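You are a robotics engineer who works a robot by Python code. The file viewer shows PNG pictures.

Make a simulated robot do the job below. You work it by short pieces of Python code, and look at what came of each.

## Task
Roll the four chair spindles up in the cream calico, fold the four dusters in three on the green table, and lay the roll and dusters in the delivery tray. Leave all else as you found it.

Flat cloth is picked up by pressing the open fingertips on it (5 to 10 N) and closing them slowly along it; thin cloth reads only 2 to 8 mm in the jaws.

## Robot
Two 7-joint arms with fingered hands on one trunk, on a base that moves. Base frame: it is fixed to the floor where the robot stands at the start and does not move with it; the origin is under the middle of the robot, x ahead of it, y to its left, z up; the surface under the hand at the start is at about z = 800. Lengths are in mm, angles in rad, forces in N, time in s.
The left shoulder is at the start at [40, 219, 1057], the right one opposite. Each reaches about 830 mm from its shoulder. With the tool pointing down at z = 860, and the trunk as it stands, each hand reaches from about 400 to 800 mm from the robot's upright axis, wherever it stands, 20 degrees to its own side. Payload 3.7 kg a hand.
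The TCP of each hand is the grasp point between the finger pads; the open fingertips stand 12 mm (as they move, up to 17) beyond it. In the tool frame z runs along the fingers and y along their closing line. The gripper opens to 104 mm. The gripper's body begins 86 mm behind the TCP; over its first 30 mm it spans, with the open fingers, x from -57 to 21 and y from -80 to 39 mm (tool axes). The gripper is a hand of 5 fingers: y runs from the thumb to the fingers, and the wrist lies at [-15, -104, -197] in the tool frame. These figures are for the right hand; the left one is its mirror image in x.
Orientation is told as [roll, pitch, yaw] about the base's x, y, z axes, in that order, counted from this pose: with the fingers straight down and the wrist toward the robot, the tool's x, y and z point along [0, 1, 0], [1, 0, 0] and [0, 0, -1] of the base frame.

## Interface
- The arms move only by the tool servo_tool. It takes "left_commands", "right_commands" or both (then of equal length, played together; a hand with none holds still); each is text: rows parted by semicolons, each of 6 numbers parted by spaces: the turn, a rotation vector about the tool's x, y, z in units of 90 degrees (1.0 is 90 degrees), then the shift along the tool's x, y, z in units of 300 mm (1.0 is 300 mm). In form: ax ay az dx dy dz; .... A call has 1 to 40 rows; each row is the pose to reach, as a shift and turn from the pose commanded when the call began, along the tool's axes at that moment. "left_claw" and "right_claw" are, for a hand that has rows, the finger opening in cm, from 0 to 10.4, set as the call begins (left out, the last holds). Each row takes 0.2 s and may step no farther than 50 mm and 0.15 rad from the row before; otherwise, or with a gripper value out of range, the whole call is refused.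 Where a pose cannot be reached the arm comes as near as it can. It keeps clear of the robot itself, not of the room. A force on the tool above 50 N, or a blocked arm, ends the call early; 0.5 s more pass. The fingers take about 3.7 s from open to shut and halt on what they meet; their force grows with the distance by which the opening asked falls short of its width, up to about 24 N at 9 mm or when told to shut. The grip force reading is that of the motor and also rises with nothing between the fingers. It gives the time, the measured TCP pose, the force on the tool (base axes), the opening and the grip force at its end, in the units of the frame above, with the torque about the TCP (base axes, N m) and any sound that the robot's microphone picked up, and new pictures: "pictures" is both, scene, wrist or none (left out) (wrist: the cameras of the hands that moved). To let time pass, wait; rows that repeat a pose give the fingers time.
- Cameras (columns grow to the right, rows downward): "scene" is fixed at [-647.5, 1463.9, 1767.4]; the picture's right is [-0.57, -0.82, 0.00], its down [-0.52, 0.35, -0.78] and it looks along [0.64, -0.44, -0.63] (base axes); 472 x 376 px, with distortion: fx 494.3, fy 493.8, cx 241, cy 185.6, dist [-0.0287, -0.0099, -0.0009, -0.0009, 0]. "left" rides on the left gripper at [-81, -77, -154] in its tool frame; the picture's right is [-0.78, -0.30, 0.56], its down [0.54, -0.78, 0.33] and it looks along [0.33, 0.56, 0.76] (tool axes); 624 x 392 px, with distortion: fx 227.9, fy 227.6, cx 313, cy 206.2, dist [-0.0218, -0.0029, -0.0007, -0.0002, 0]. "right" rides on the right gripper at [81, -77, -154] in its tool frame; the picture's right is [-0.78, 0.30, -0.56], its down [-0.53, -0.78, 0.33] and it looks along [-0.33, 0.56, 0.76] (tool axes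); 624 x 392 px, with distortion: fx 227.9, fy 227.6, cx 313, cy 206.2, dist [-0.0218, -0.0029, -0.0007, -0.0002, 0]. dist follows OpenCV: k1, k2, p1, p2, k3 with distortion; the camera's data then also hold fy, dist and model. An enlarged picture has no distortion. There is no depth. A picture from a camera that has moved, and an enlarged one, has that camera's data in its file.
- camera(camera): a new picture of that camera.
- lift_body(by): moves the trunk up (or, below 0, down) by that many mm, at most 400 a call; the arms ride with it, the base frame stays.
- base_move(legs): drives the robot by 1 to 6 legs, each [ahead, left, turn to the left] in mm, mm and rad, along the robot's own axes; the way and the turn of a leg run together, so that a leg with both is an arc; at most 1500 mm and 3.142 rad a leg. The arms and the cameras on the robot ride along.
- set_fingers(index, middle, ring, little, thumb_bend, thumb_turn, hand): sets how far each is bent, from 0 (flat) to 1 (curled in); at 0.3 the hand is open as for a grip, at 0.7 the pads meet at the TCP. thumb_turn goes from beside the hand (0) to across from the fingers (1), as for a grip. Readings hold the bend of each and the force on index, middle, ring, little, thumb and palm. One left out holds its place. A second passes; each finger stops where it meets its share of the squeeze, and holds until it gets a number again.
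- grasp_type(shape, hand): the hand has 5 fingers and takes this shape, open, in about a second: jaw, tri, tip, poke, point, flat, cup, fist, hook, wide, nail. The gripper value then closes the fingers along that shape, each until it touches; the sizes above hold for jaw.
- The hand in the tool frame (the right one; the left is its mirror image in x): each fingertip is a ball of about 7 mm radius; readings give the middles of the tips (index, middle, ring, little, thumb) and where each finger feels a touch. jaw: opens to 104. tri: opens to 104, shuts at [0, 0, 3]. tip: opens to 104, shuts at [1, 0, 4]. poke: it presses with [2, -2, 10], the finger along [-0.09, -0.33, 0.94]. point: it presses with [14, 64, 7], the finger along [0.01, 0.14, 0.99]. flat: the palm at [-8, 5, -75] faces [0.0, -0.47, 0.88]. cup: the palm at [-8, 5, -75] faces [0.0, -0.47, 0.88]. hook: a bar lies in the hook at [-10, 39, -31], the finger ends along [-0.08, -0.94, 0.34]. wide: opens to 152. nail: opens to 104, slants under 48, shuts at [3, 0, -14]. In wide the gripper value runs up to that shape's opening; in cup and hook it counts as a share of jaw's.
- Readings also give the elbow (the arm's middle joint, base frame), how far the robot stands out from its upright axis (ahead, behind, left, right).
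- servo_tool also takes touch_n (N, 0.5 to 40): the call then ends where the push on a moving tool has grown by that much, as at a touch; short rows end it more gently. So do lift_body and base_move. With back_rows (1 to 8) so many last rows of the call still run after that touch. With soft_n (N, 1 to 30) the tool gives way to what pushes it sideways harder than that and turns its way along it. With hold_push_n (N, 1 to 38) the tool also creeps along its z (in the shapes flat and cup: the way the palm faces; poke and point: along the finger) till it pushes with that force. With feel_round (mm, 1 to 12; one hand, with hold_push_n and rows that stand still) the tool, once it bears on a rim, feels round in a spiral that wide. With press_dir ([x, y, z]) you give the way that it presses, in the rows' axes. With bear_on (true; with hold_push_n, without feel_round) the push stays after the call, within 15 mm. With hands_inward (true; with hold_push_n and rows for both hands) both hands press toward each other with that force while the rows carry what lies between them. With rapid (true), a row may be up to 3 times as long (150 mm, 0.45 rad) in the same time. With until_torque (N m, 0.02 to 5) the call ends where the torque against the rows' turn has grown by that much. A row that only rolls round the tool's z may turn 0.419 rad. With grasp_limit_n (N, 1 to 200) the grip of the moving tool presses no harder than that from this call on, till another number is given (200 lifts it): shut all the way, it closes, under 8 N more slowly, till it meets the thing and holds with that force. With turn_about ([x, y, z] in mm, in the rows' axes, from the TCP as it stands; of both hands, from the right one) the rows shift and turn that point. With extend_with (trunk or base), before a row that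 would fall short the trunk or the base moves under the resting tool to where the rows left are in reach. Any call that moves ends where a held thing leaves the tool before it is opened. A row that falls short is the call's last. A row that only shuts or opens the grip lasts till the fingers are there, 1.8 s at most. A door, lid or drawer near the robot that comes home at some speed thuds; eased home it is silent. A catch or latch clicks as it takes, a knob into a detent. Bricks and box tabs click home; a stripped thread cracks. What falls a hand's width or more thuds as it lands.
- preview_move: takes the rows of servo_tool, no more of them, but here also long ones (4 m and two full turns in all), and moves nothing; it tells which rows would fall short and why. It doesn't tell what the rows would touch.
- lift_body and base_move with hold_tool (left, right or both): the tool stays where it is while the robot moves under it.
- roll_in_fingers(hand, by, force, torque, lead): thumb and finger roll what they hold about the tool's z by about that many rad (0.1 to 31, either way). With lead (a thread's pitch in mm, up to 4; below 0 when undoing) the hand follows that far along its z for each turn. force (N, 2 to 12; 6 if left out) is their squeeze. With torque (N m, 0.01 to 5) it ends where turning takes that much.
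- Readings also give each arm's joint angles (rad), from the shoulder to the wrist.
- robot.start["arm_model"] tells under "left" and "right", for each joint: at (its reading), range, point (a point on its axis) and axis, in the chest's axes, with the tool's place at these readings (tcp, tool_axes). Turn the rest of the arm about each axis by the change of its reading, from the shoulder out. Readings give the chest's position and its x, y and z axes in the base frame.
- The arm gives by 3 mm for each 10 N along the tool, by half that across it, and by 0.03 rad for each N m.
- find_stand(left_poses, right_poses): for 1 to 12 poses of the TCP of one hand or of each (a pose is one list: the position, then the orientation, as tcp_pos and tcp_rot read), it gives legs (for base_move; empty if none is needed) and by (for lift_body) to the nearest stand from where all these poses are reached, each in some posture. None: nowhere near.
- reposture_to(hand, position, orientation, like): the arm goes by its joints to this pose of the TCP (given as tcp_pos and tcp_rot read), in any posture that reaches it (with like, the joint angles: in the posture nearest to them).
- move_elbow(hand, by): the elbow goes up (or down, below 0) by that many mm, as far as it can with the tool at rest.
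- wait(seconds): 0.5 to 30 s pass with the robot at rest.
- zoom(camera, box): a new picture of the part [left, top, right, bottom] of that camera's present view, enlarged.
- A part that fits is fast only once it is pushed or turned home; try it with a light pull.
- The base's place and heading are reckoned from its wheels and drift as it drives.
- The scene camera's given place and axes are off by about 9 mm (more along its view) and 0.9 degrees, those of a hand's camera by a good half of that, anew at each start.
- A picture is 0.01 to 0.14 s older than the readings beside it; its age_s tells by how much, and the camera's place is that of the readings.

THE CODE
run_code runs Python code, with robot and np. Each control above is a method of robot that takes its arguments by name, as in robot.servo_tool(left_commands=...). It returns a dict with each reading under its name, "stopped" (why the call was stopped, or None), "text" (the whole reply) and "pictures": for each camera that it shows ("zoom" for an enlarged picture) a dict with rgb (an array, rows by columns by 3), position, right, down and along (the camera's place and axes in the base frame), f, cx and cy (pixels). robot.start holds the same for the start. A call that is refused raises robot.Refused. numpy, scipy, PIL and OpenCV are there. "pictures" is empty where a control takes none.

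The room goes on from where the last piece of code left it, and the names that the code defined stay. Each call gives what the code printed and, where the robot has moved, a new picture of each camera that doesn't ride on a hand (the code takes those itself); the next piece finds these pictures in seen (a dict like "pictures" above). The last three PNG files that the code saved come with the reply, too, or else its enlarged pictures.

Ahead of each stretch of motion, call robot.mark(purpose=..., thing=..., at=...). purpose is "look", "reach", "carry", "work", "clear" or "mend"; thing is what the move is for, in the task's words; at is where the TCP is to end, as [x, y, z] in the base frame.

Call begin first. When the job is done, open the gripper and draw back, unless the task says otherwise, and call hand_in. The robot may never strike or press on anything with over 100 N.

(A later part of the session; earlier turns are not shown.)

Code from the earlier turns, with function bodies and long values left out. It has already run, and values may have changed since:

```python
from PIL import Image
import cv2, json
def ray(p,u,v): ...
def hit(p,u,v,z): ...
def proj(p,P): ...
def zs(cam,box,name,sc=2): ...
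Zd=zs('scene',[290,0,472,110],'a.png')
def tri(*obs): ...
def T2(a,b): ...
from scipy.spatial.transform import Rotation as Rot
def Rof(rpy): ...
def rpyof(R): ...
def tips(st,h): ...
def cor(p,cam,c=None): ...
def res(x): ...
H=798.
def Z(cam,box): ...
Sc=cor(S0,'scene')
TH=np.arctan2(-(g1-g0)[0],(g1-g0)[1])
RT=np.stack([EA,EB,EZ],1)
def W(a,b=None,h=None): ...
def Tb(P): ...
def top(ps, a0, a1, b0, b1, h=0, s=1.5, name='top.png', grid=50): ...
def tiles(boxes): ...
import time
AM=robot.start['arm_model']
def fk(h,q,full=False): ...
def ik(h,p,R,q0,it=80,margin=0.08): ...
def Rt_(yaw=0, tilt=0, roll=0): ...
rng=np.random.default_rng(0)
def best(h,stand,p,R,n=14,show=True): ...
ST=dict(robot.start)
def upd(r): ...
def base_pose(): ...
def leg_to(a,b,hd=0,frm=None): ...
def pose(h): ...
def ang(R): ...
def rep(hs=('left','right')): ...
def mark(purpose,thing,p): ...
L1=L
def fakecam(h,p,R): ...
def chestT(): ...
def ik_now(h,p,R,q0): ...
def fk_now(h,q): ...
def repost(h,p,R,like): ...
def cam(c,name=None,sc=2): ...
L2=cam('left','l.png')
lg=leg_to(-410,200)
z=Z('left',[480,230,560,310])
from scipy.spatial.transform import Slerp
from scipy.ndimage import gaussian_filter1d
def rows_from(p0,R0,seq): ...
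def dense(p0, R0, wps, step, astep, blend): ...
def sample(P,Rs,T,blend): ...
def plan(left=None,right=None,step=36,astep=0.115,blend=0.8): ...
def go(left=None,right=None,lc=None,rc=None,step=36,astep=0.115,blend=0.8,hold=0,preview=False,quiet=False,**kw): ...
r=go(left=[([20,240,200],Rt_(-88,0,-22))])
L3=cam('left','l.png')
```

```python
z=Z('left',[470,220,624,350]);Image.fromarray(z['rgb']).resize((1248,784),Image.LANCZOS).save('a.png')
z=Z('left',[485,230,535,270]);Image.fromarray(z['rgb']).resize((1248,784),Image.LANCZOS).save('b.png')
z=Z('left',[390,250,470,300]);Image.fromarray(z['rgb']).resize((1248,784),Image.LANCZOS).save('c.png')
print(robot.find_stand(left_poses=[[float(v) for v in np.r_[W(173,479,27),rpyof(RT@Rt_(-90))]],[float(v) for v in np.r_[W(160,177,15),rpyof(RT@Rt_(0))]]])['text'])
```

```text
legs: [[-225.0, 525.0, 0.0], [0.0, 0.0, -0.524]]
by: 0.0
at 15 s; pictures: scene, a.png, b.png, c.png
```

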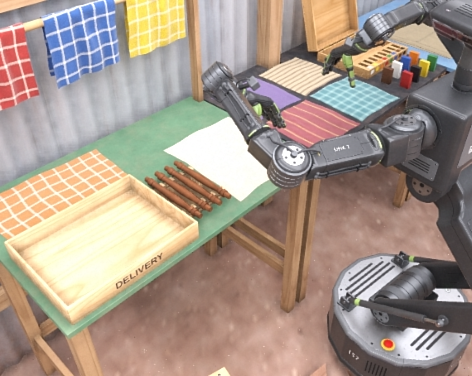

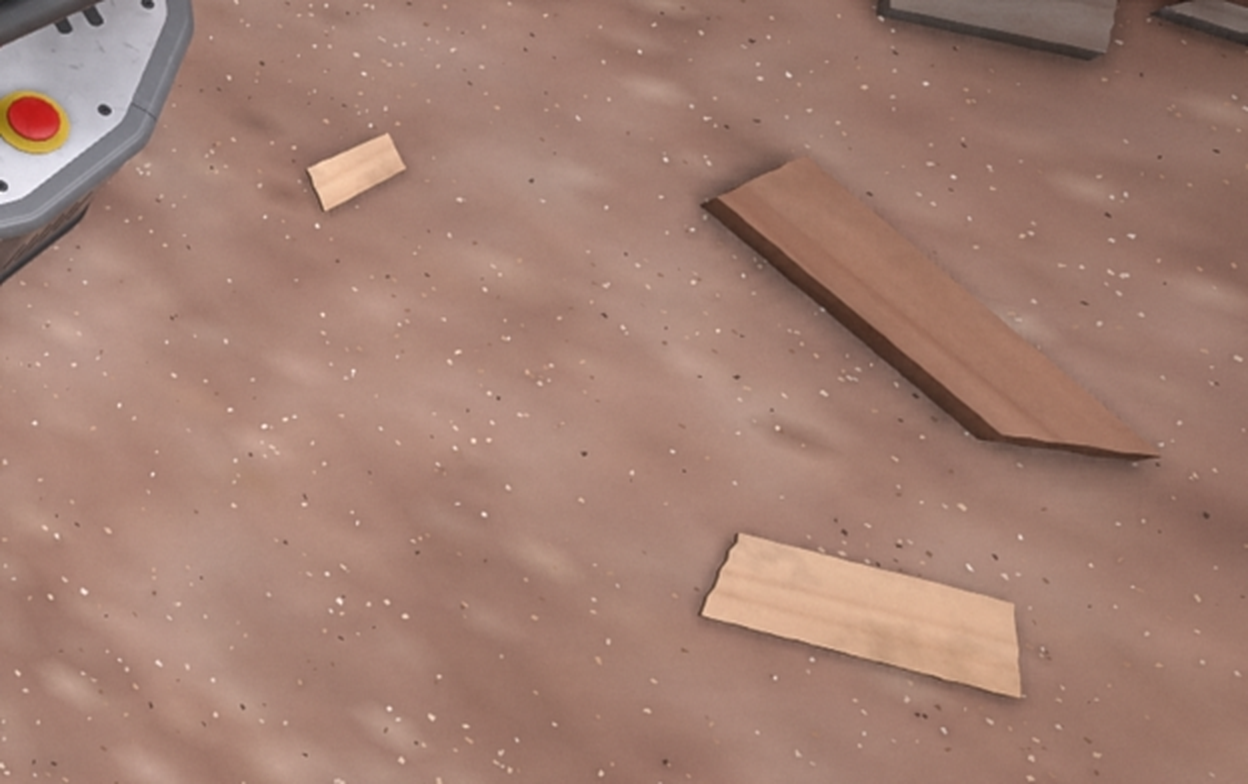

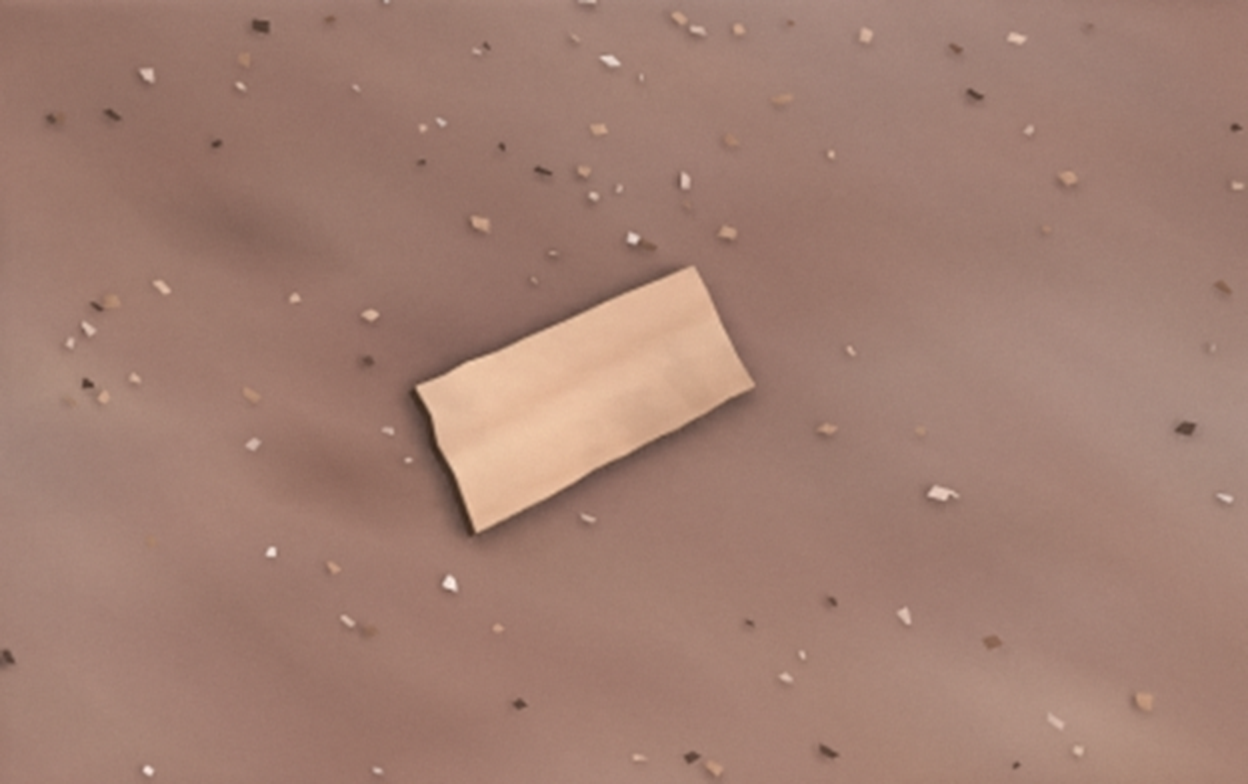

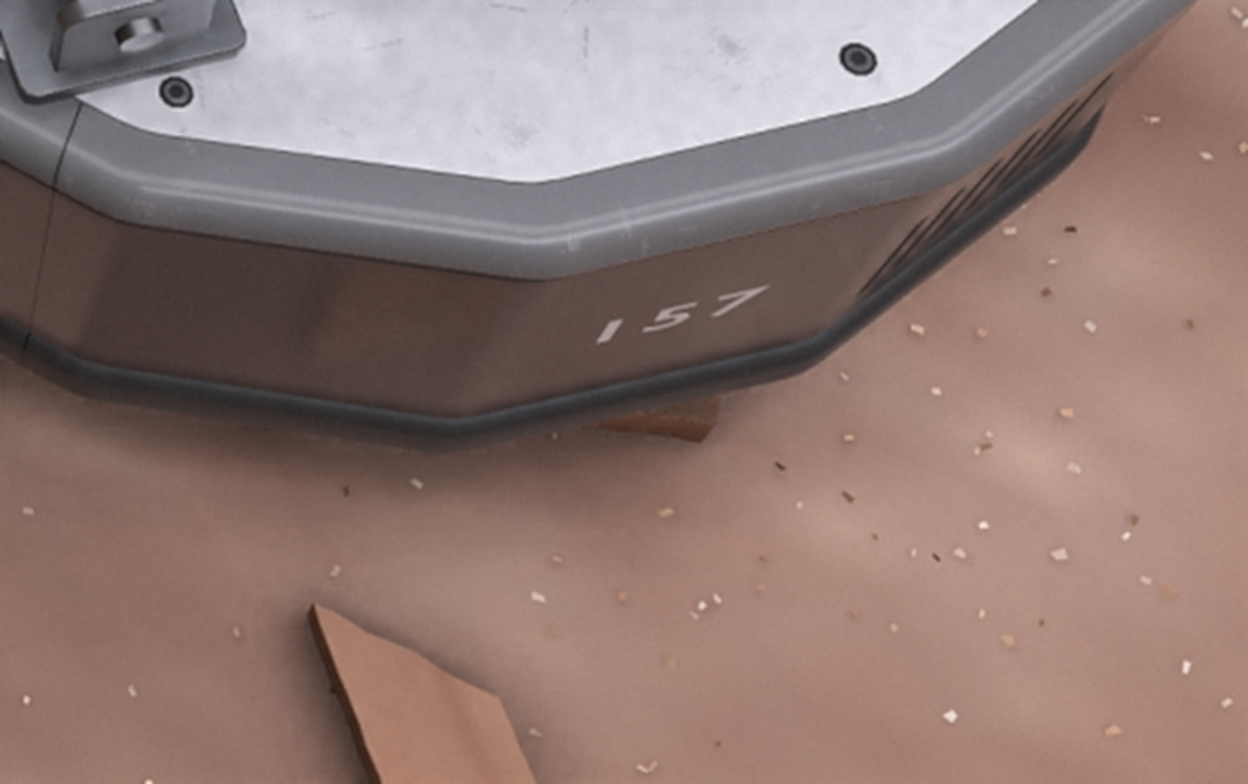

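```python
def P6(p,R): return [float(v) for v in np.r_[W(np.array(p,float)),rpyof(RT@R)]]
def after(legs):
    x,y,h=ST['robot x, y, heading'];p=np.array([x,y])
    for ah,le,th in legs:
        V=np.eye(2) if abs(th)<1e-6 else np.array([[np.sin(th),-(1-np.cos(th))],[1-np.cos(th),np.sin(th)]])/th
        p=p+np.array([[np.cos(h),-np.sin(h)],[np.sin(h),np.cos(h)]])@V@[ah,le];h+=th
    t=Tb([p[0],p[1],H]);return [round(t[0]),round(t[1]),round(np.degrees(h-TH))]
def fs(left=None,right=None):
    a={}
    if left:a['left_poses']=[P6(*v) for v in left]
    if right:a['right_poses']=[P6(*v) for v in right]
    r=robot.find_stand(**a)
    return (after(r['legs']),r.get('by')) if r.get('legs') is not None else r['text']
t0=time.time()
for p in ([170,479,27],[300,479,10],[400,300,10],[450,500,10],[560,500,10],[560,300,10],[350,880,10],[560,880,10],[150,700,20],[150,850,20]):
    print(p,'L',fs(left=[(p,Rt_(0))]),'R',fs(right=[(p,Rt_(0))]),round(time.time()-t0))
```

```text
[170, 479, 27] L ([-362, -123, -7], 0.0) R ([-525, 425, 53], 0.0) 0
[300, 479, 10] L ([14, 513, 8], 100.0) R ([14, 513, 8], 100.0) 1
[400, 300, 10] L ([-156, -298, -22], 0.0) R ([14, 513, 8], 100.0) 1
[450, 500, 10] L ([14, 513, 8], 100.0) R ([14, 513, 8], 100.0) 2
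[560, 500, 10] L ([14, 513, 8], 100.0) R ([14, 513, 8], 100.0) 2
[560, 300, 10] L legs: None
by: None R ([14, 513, 8], 100.0) 2
[350, 880, 10] L ([14, 513, 8], 100.0) R legs: None
by: None 3
[560, 880, 10] L ([14, 513, 8], 100.0) R legs: None
by: None 3
[150, 700, 20] L ([-525, 425, -22], 0.0) R ([-525, 425, 83], 0.0) 3
[150, 850, 20] L ([-525, 425, -37], 0.0) R ([-525, 425, 83], 0.0) 4
at 15 s; pictures: scene
```

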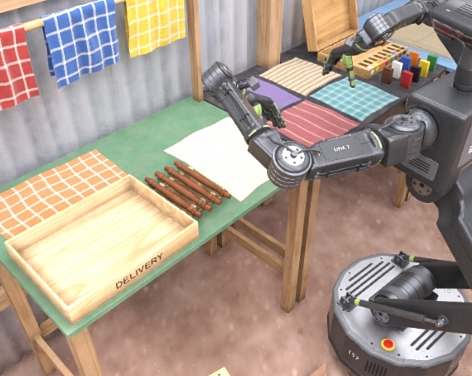

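```python
def probe_poses(a,b,hd=None,dz=100):
    x,y,h=ST['robot x, y, heading'];hd=h if hd is None else TH+np.radians(hd)
    Rb=Rot.from_euler('z',hd).as_matrix();c=W(a,b,0);c[2]=ST['chest position'][2]+dz
    out={'left':[],'right':[]}
    for hand,qs in PQ.items():
        for q in qs:
            t,R=fk(hand,q);out[hand].append([float(v) for v in np.r_[c+Rb@t,rpyof(Rb@R)]])
    return out
PQ={}
for hand,s in (('left',1),('right',-1)):
    PQ[hand]=[]
    for az in (35,90,135):
        d=np.array([np.cos(np.radians(az)),s*np.sin(np.radians(az)),0.1]);d/=np.linalg.norm(d)
        sh=np.array(AM[hand]['point'][1]);wr=sh+d*585
        R=Rot.from_euler('z',s*np.radians(az)).as_matrix()@Rt_(0,45)
        p=wr-R@np.array([15*s,-104,-197]);rg=np.array(AM[hand]['range']);ok=None
        for k in range(40):
            q,e1,e2,P=ik(hand,p,R,rg.mean(1)+(rng.random(7)-.5)*(rg[:,1]-rg[:,0])*.7)
            if e1<1 and e2<.01: ok=q;break
        print(hand,az,ok is not None)
        if ok is not None:PQ[hand].append(ok)
def probe(a,b,hd=None,dz=100):
    o=probe_poses(a,b,hd,dz);r=robot.find_stand(left_poses=o['left'],right_poses=o['right'])
    return (after(r['legs']),r.get('by')) if r.get('legs') is not None else None
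for ab in [(-525,425),(-600,-100),(-500,-300),(14,513),(-360,230)]:print(ab,probe(*ab))
```

```text
left 35 True
left 90 True
left 135 True
right 35 True
right 90 True
right 135 True
(-525, 425) None
(-600, -100) None
(-500, -300) None
(14, 513) None
(-360, 230) None
at 15 s; pictures: scene
```

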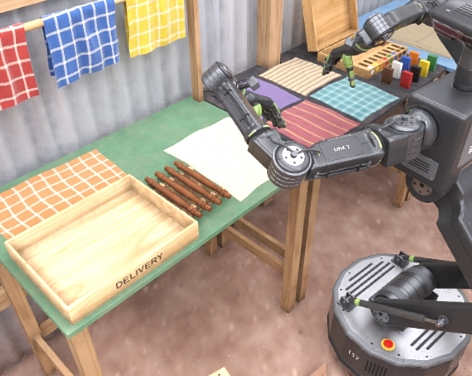

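```python
def mkPQ(rad,azs):
    PQ={}
    for hand,s in (('left',1),('right',-1)):
        PQ[hand]=[]
        for az in azs:
            d=np.array([np.cos(np.radians(az)),s*np.sin(np.radians(az)),0.1]);d/=np.linalg.norm(d)
            sh=np.array(AM[hand]['point'][1]);wr=sh+d*rad
            R=Rot.from_euler('z',s*np.radians(az)).as_matrix()@Rt_(0,45)
            p=wr-R@np.array([15*s,-104,-197]);rg=np.array(AM[hand]['range'])
            for k in range(40):
                q,e1,e2,P=ik(hand,p,R,rg.mean(1)+(rng.random(7)-.5)*(rg[:,1]-rg[:,0])*.7)
                if e1<1 and e2<.01: PQ[hand].append(q);break
    return PQ
def grid(i,j):
    x,y,h=ST['robot x, y, heading'];d=Rot.from_euler('z',h).as_matrix()@[75*i,75*j,0];t=Tb(np.array([x,y,H])+d);return t[0],t[1]
for rad,azs in [(560,(35,90,135)),(560,(20,90)),(530,(35,90,135)),(500,(35,90))]:
    PQ=mkPQ(rad,azs)
    print(rad,azs,[ (np.round(grid(*ij)).tolist(),probe(*grid(*ij))) for ij in [(0,0),(-2,-1),(-3,7),(0,4)]])
```

```text
560 (35, 90, 135) [([-362.0, -123.0], ([-362, -123, -7], 100.0)), ([-520.0, -180.0], ([-520, -180, -7], 100.0)), ([-525.0, 425.0], ([-525, 425, -7], 100.0)), ([-327.0, 175.0], None)]
560 (20, 90) [([-362.0, -123.0], ([-362, -123, -7], 100.0)), ([-520.0, -180.0], ([-445, -189, -7], 100.0)), ([-525.0, 425.0], ([-525, 425, -7], 100.0)), ([-327.0, 175.0], None)]
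530 (35, 90, 135) [([-362.0, -123.0], ([-362, -123, -7], 100.0)), ([-520.0, -180.0], ([-520, -180, -7], 100.0)), ([-525.0, 425.0], ([-525, 425, -7], 100.0)), ([-327.0, 175.0], None)]
500 (35, 90) [([-362.0, -123.0], ([-362, -123, -7], 100.0)), ([-520.0, -180.0], ([-445, -189, -7], 100.0)), ([-525.0, 425.0], ([-525, 425, -7], 100.0)), ([-327.0, 175.0], None)]
at 15 s; pictures: scene
```

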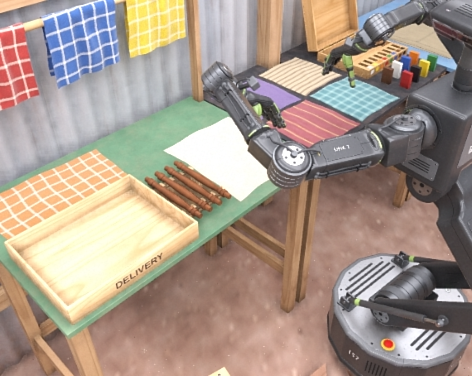

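```python
PQ=mkPQ(560,(35,90,135))
MAP={}
for i in range(6,-8,-1):
    line=''
    for j in range(12,-6,-1):
        g=grid(i,j);r=probe(*g)
        ok=r is not None and np.hypot(r[0][0]-g[0],r[0][1]-g[1])<20
        MAP[(i,j)]=(g,ok,r);line+=' O' if ok else (' ~' if r else ' .')
    print('%3d'%i,line)
im=top([L1,L2,L3],-1100,250,-600,1000,-798,0.8,None,0).copy()
for (g,ok,r) in MAP.values():
    cv2.circle(im,(int((1000-g[1])*.8),int((250-g[0])*.8)),6,(0,200,0) if ok else (255,0,0),-1)
Image.fromarray(im).save('b.png')
```

```text
6  . . . . . . . . . . . . . . . . . O
  5  . . . . . . . . . . . . . . . O O O
  4  . . . . . . . . . . . . . . . O O O
  3  . . . . . . . . . . . . . . O O O O
  2  . . . . . . . . . . . . . . O O O O
  1  . . . . . . . . . . . . . . O O O O
  0  . . . . . . . . . . . . O . O O O O
 -1  . . . . . . . . . . . . . O O O O O
 -2  . . . . . . . . . . . . . O O O O O
 -3  . . . . . O . . . . . . O . O O O O
 -4  . . . . . O O O . . . . . . . . . .
 -5  . . . . . . . . . . . . . . . . . .
 -6  . . . . . . . . . . . . . . . . . .
 -7  . . . . . . . . . . . . . . . . . .
at 15 s; pictures: scene, b.png
```

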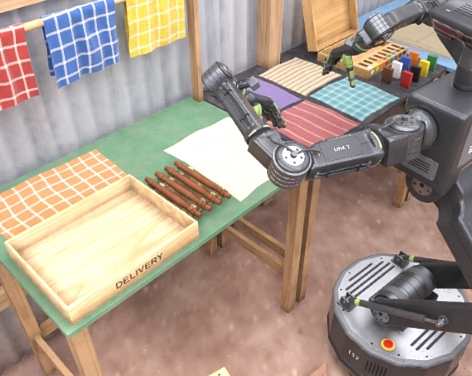

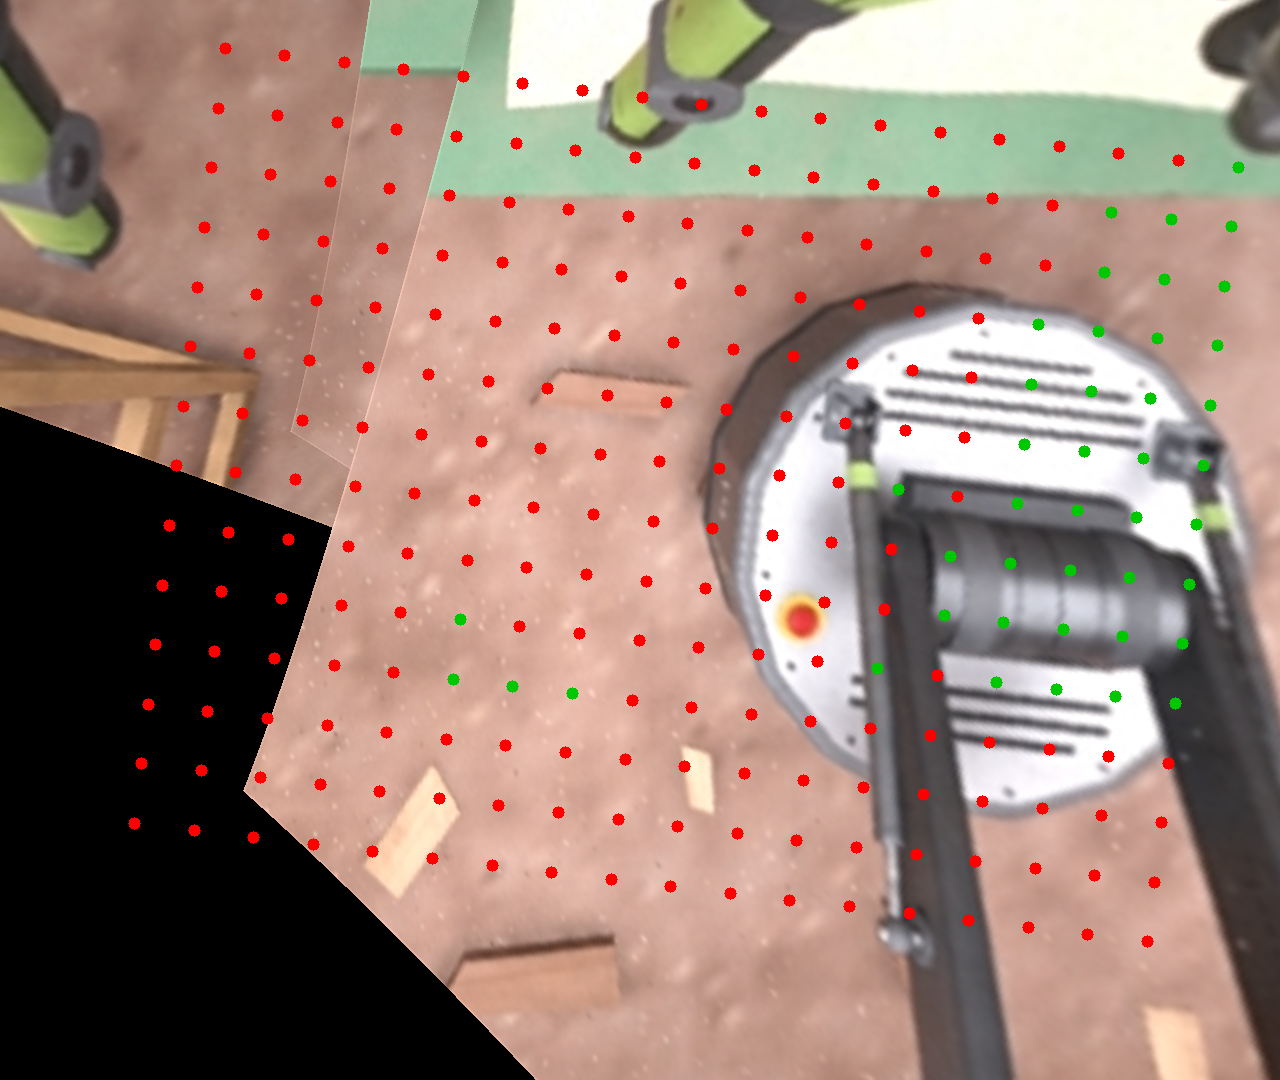

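```python
PQ=mkPQ(575,(10,90))
for hd in (None,):
  for i in range(0,-14,-1):
    line=''
    for j in range(14,-6,-1):
        g=grid(i,j);r=probe(*g,hd)
        ok=r is not None and np.hypot(r[0][0]-g[0],r[0][1]-g[1])<20
        line+=' O' if ok else (' ~' if r else ' .')
    print('%3d'%i,line,np.round(grid(i,0)))
Zdc=cor(Zd,'scene')
print([Tb(hit(Zdc,u/2,v/2,H+40)).round().tolist() for u,v in [(155,318),(357,219),(523,272),(345,378)]])
print(proj(Sc,W(np.array([[565,735,370],[565,180,370],[455,690,0]]))))
```

```text
0  . . . . . . . . . . . . . . O . O O O O [-362. -123.]
 -1  . . . . . . . . . . . . . . . O O O O O [-437. -114.]
 -2  . . . . . . . . . . . . . . . O O O O O [-511. -106.]
 -3  . . . . . . . O . . . . . . O . O O O O [-586.  -97.]
 -4  . . . . . . . O O O . . . . . . . . . . [-660.  -88.]
 -5  . . . . . . . . . . . . . . . . . . . . [-735.  -79.]
 -6  . . . . . . . . . . . . . . . . . . . . [-809.  -71.]
 -7  . . . . . . . . . . . . . . . . . . . . [-884.  -62.]
 -8  . . . . . . . . . . . . . . . . . . . . [-958.  -53.]
 -9  . . . . . . . . . . . . . . . . . . . . [-1033.   -45.]
-10  . . . . . . . . . . . . . . . . . . . . [-1107.   -36.]
-11  . . . . . . . . . . . . . . . . . . . . [-1182.   -27.]
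-12  . . . . . . . . . . . . . . . . . . . . [-1256.   -18.]
-13  . . . . . . . . . . . . . . . . . . . . [-1331.   -10.]
[[439.0, -594.0, 40.0], [433.0, -898.0, 40.0], [260.0, -897.0, 40.0], [255.0, -607.0, 40.0]]
[[-10.49383697  76.04800963]
 [155.54167159  18.39277356]
 [ 59.23394603 194.16940394]]
at 15 s; pictures: scene
```

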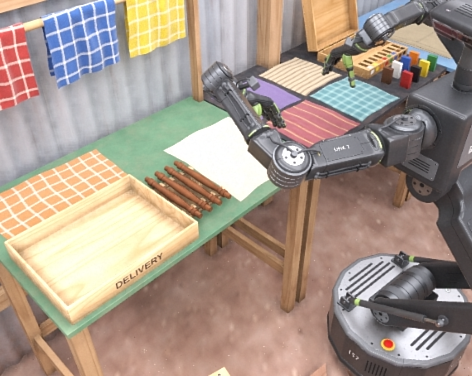

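```python
def rel(ah,le,h):
    a,b,hd=base_pose();c,s=np.cos(np.radians(hd)),np.sin(np.radians(hd));return [a+c*ah-s*le,b+s*ah+c*le,h]
hd=base_pose()[2]
pR=rel(420,-270,220);RR=Rt_(hd+10,10)
for q0 in ([0.9,0.7,-1.2,2.0,0.3,-1.4,1.1],[1.4,0.7,-1.5,2.0,0.7,-1.3,1.3]):
    q,e1,e2,P=ik_now('right',pR,RR,q0);print(q.round(2),e1,P[3].round())
    qa=np.array(ST['right_joint angles'])
    for s in np.linspace(0,1,6):
        t,R,P=fk_now('right',qa+(q-qa)*s);print('  ',t.round(),P[5].round(),P[3].round())
pL=rel(470,170,200);go(left=[(pL,Rt_(hd-70))],preview=True)
```

```text
[ 1.3   1.27 -0.71  2.26  1.33 -1.49  0.74] 0.035452298222625064 [ 146. -521.  -14.]
   [  62. -157.  208.] [ -43. -160.  406.] [ -81. -451.  397.]
   [-42. -50. 280.] [ -35. -228.  415.] [ -92. -509.  353.]
   [-18. -81. 461.] [ -36. -299.  414.] [-120. -560.  310.]
   [ 100. -232.  506.] [ -50. -366.  408.] [-163. -602.  276.]
   [ 140. -372.  374.] [ -77. -422.  400.] [-218. -634.  254.]
   [  24. -440.  220.] [-113. -463.  396.] [-279. -654.  248.]
[ 1.77  1.36 -1.24  2.26  1.38 -1.34  0.77] 0.03761970932244134 [ 124. -527.   23.]
   [  62. -157.  208.] [ -43. -160.  406.] [ -81. -451.  397.]
   [-31. -67. 261.] [ -34. -230.  415.] [-103. -512.  375.]
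   [-12. -76. 421.] [ -37. -298.  417.] [-138. -565.  350.]
   [  97. -209.  480.] [ -52. -361.  413.] [-184. -609.  325.]
   [ 136. -361.  371.] [ -78. -417.  405.] [-239. -640.  303.]
   [  24. -440.  220.] [-113. -463.  396.] [-301. -658.  284.]
10 rows; every row is in reach
left fingertips at the last pose, as now bent (base frame): [[447.0, 457.0, 995.0], [463.0, 463.0, 994.0], [479.0, 469.0, 998.0], [491.0, 478.0, 1017.0], [403.0, 565.0, 996.0]]
at 15 s; pictures: scene
```

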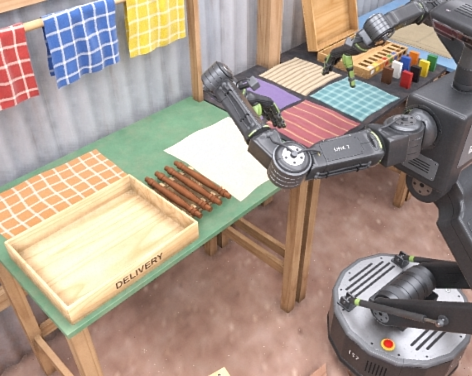

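```python
mark('reach','chair spindle',[173,365,27])
go(left=[(pL,Rt_(hd-70))])
def legs_to(pts):
    x,y,h=ST['robot x, y, heading'];out=[]
    for a,b,hd in pts:
        out.append(leg_to(a,b,hd,(x,y,h)));P=W(a,b,0);x,y,h=P[0],P[1],TH+np.radians(hd)
    return out
def drive(pts,**kw):
    t=ST['t'];r=upd(robot.base_move(legs=legs_to(pts),**kw));print('drive %.1f s'%(ST['t']-t),r['stopped'],np.round(base_pose(),1));return r
r=drive([(-610,-110,-6.7),(-662,100,-6.7),(-610,310,-6.7),(-530,430,-6.7)])
```

```text
t 17.4 stopped None base [-362.3 -122.9   -6.7] chest 1058.4
  left [124.1  -8.7 199.8] [-76.7  -0.1   0.3] F [-0.1  0.1  0.3] w 103.7 gf 0.1 ff [0.0, 0.0, 0.1, 0.0, 0.0, 0.0] q [ 1.63  0.9  -1.19  1.7   1.89 -1.38 -0.36]
drive 2.7 s stopped in leg 1: the robot was blocked (the scanner: something stands in the base's way); the commanded pose is now the measured one [-370.8 -122.4   -7. ]
at 20 s; pictures: scene
```

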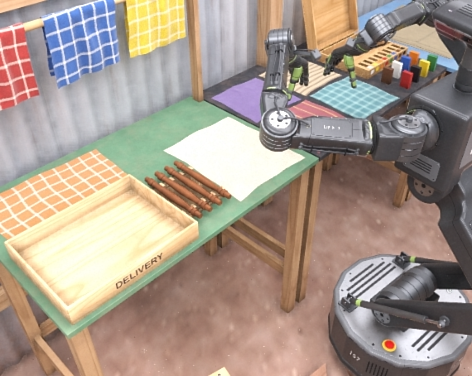

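```python
mark('mend','way to the green table',[173,365,27])
r=drive([(-420,-185,-6.7),(-580,-115,-6.7),(-645,20,-6.7),(-645,200,-6.7),(-540,430,-6.7)])
```

```text
drive 6.4 s None [-545.1  440.1   -6.3]
at 27 s; pictures: scene
```

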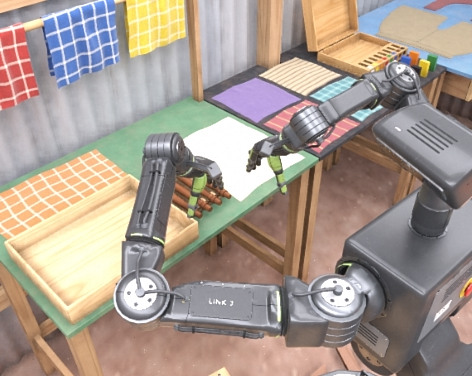

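```python
rep()
L4=cam('left','l.png');R4=cam('right','r.png')
top([L4,R4],-1000,300,-200,1200,-798,0.8,'b.png',100);
```

```text
t 26.5 stopped None base [-545.1  440.1   -6.3] chest 1058.6
  left [-59.5 558.  199.7] [-76.2  -0.1   0.2] F [0.1 0.2 0.2] w 103.7 gf 0.1 ff [0.0, 0.0, 0.0, 0.0, 0.0, 0.0] q [ 1.62  0.9  -1.19  1.7   1.9  -1.38 -0.36]
  right [-121.6  410.9  206.9] [-6.6 -0.4 -0. ] F [ 0.   0.1 -0.4] w 103.7 gf 0.0 ff [0.0, 0.0, 0.0, 0.1, 0.0, 0.1] q [ 2.03  0.3  -1.55  1.91 -1.75  1.6  -1.52]
at 27 s; pictures: l.png, r.png, b.png
```

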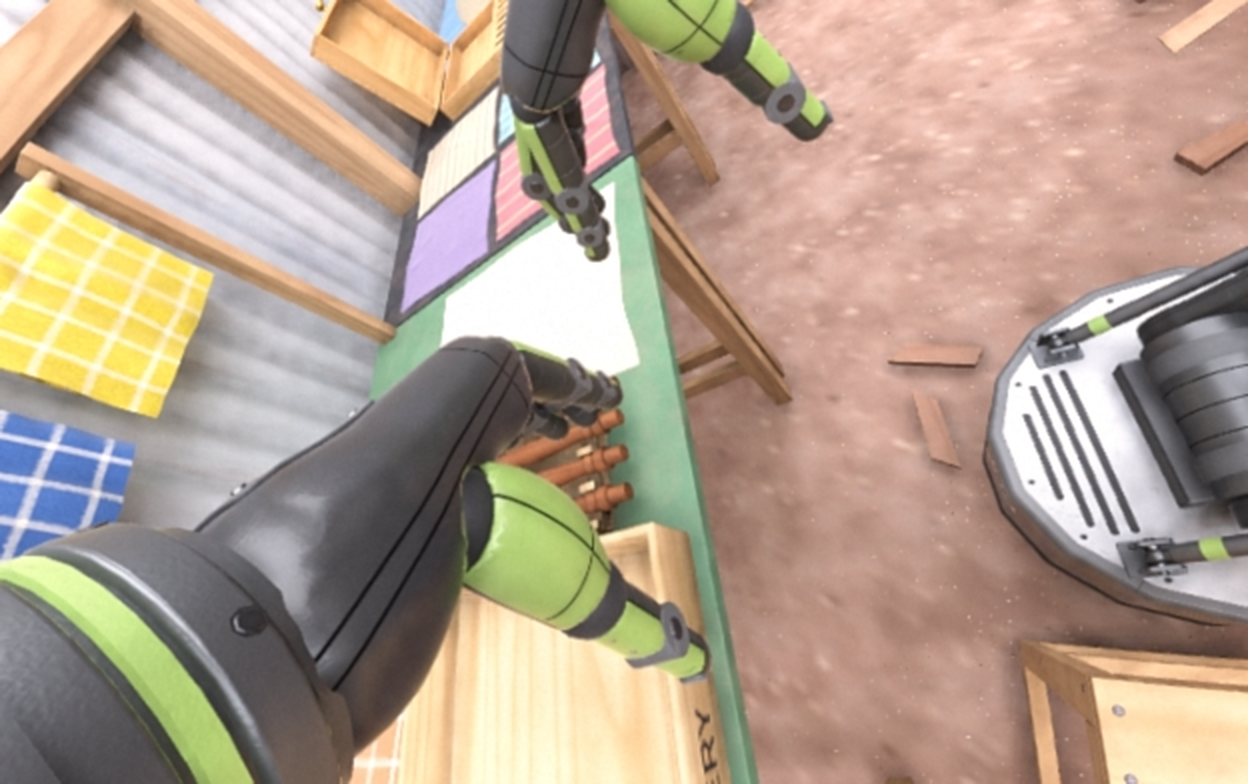

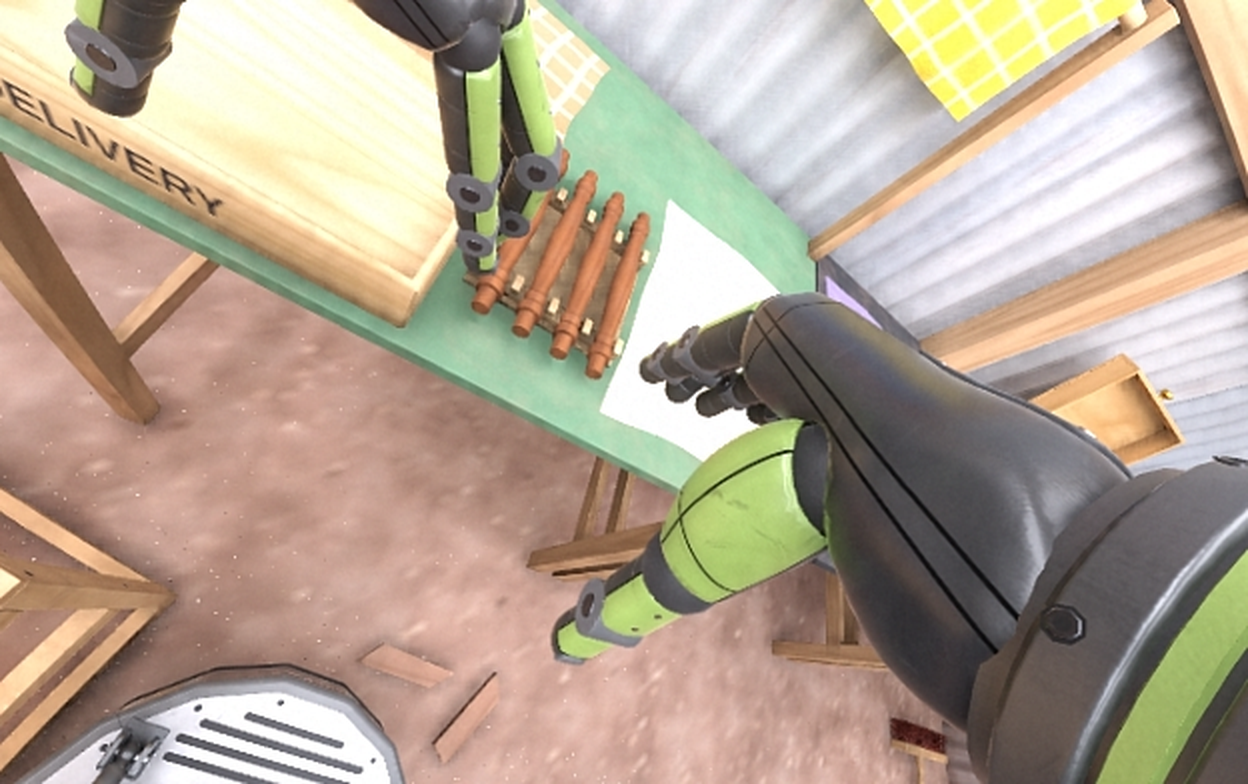

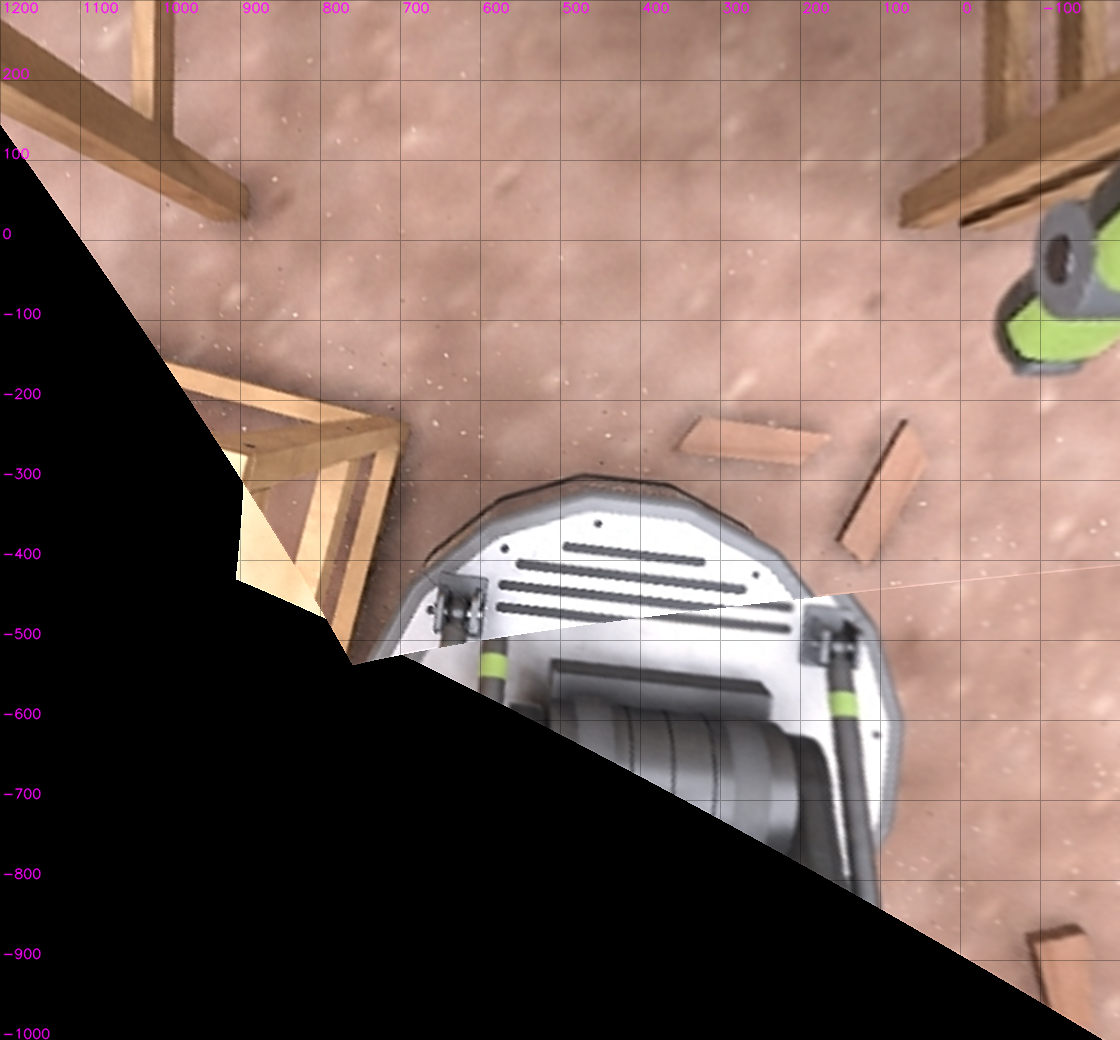

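```python
mark('reach','chair spindle',[173,365,27])
go(left=[(rel(430,300,190),Rt_(base_pose()[2]-20))])
r=drive([(-422,455,-10)]);rep()
```

```text
t 28.9 stopped None base [-545.1  440.2   -6.3] chest 1058.6
  left [-84.6 691.1 190.2] [-26.2   0.2  -0.1] F [0.1 0.3 0.2] w 103.7 gf 0.0 ff [0.0, 0.0, 0.0, 0.0, 0.0, 0.0] q [ 1.64  1.34 -1.18  2.07  1.55 -1.36  0.41]
drive 5.6 s None [-419.1  455.7  -10.1]
t 34.5 stopped None base [-419.1  455.7  -10.1] chest 1058.6
  left [ 54.6 675.2 190.7] [-30.    0.3  -0.1] F [0.  0.2 0. ] w 103.7 gf 0.1 ff [0.0, 0.0, 0.0, 0.0, 0.0, 0.0] q [ 1.64  1.33 -1.18  2.07  1.55 -1.36  0.41]
  right [ -0.9 397.4 207.7] [-10.5  -0.4   0.1] F [-0.1  0.  -0.4] w 103.7 gf 0.0 ff [0.0, 0.0, 0.0, 0.0, 0.0, 0.0] q [ 2.02  0.3  -1.55  1.92 -1.75  1.6  -1.53]
at 34 s; pictures: scene
```

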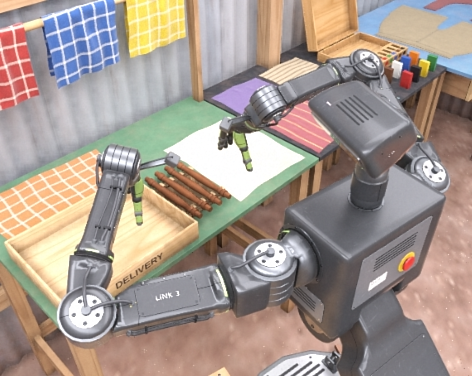

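```python
L5=cam('left');R5=cam('right','r.png')
top([R5],-50,650,-60,700,0,1.6,'a.png');
top([L5],-50,650,200,1000,0,1.6,'b.png');
```

```text
at 34 s; pictures: r.png, a.png, b.png
```

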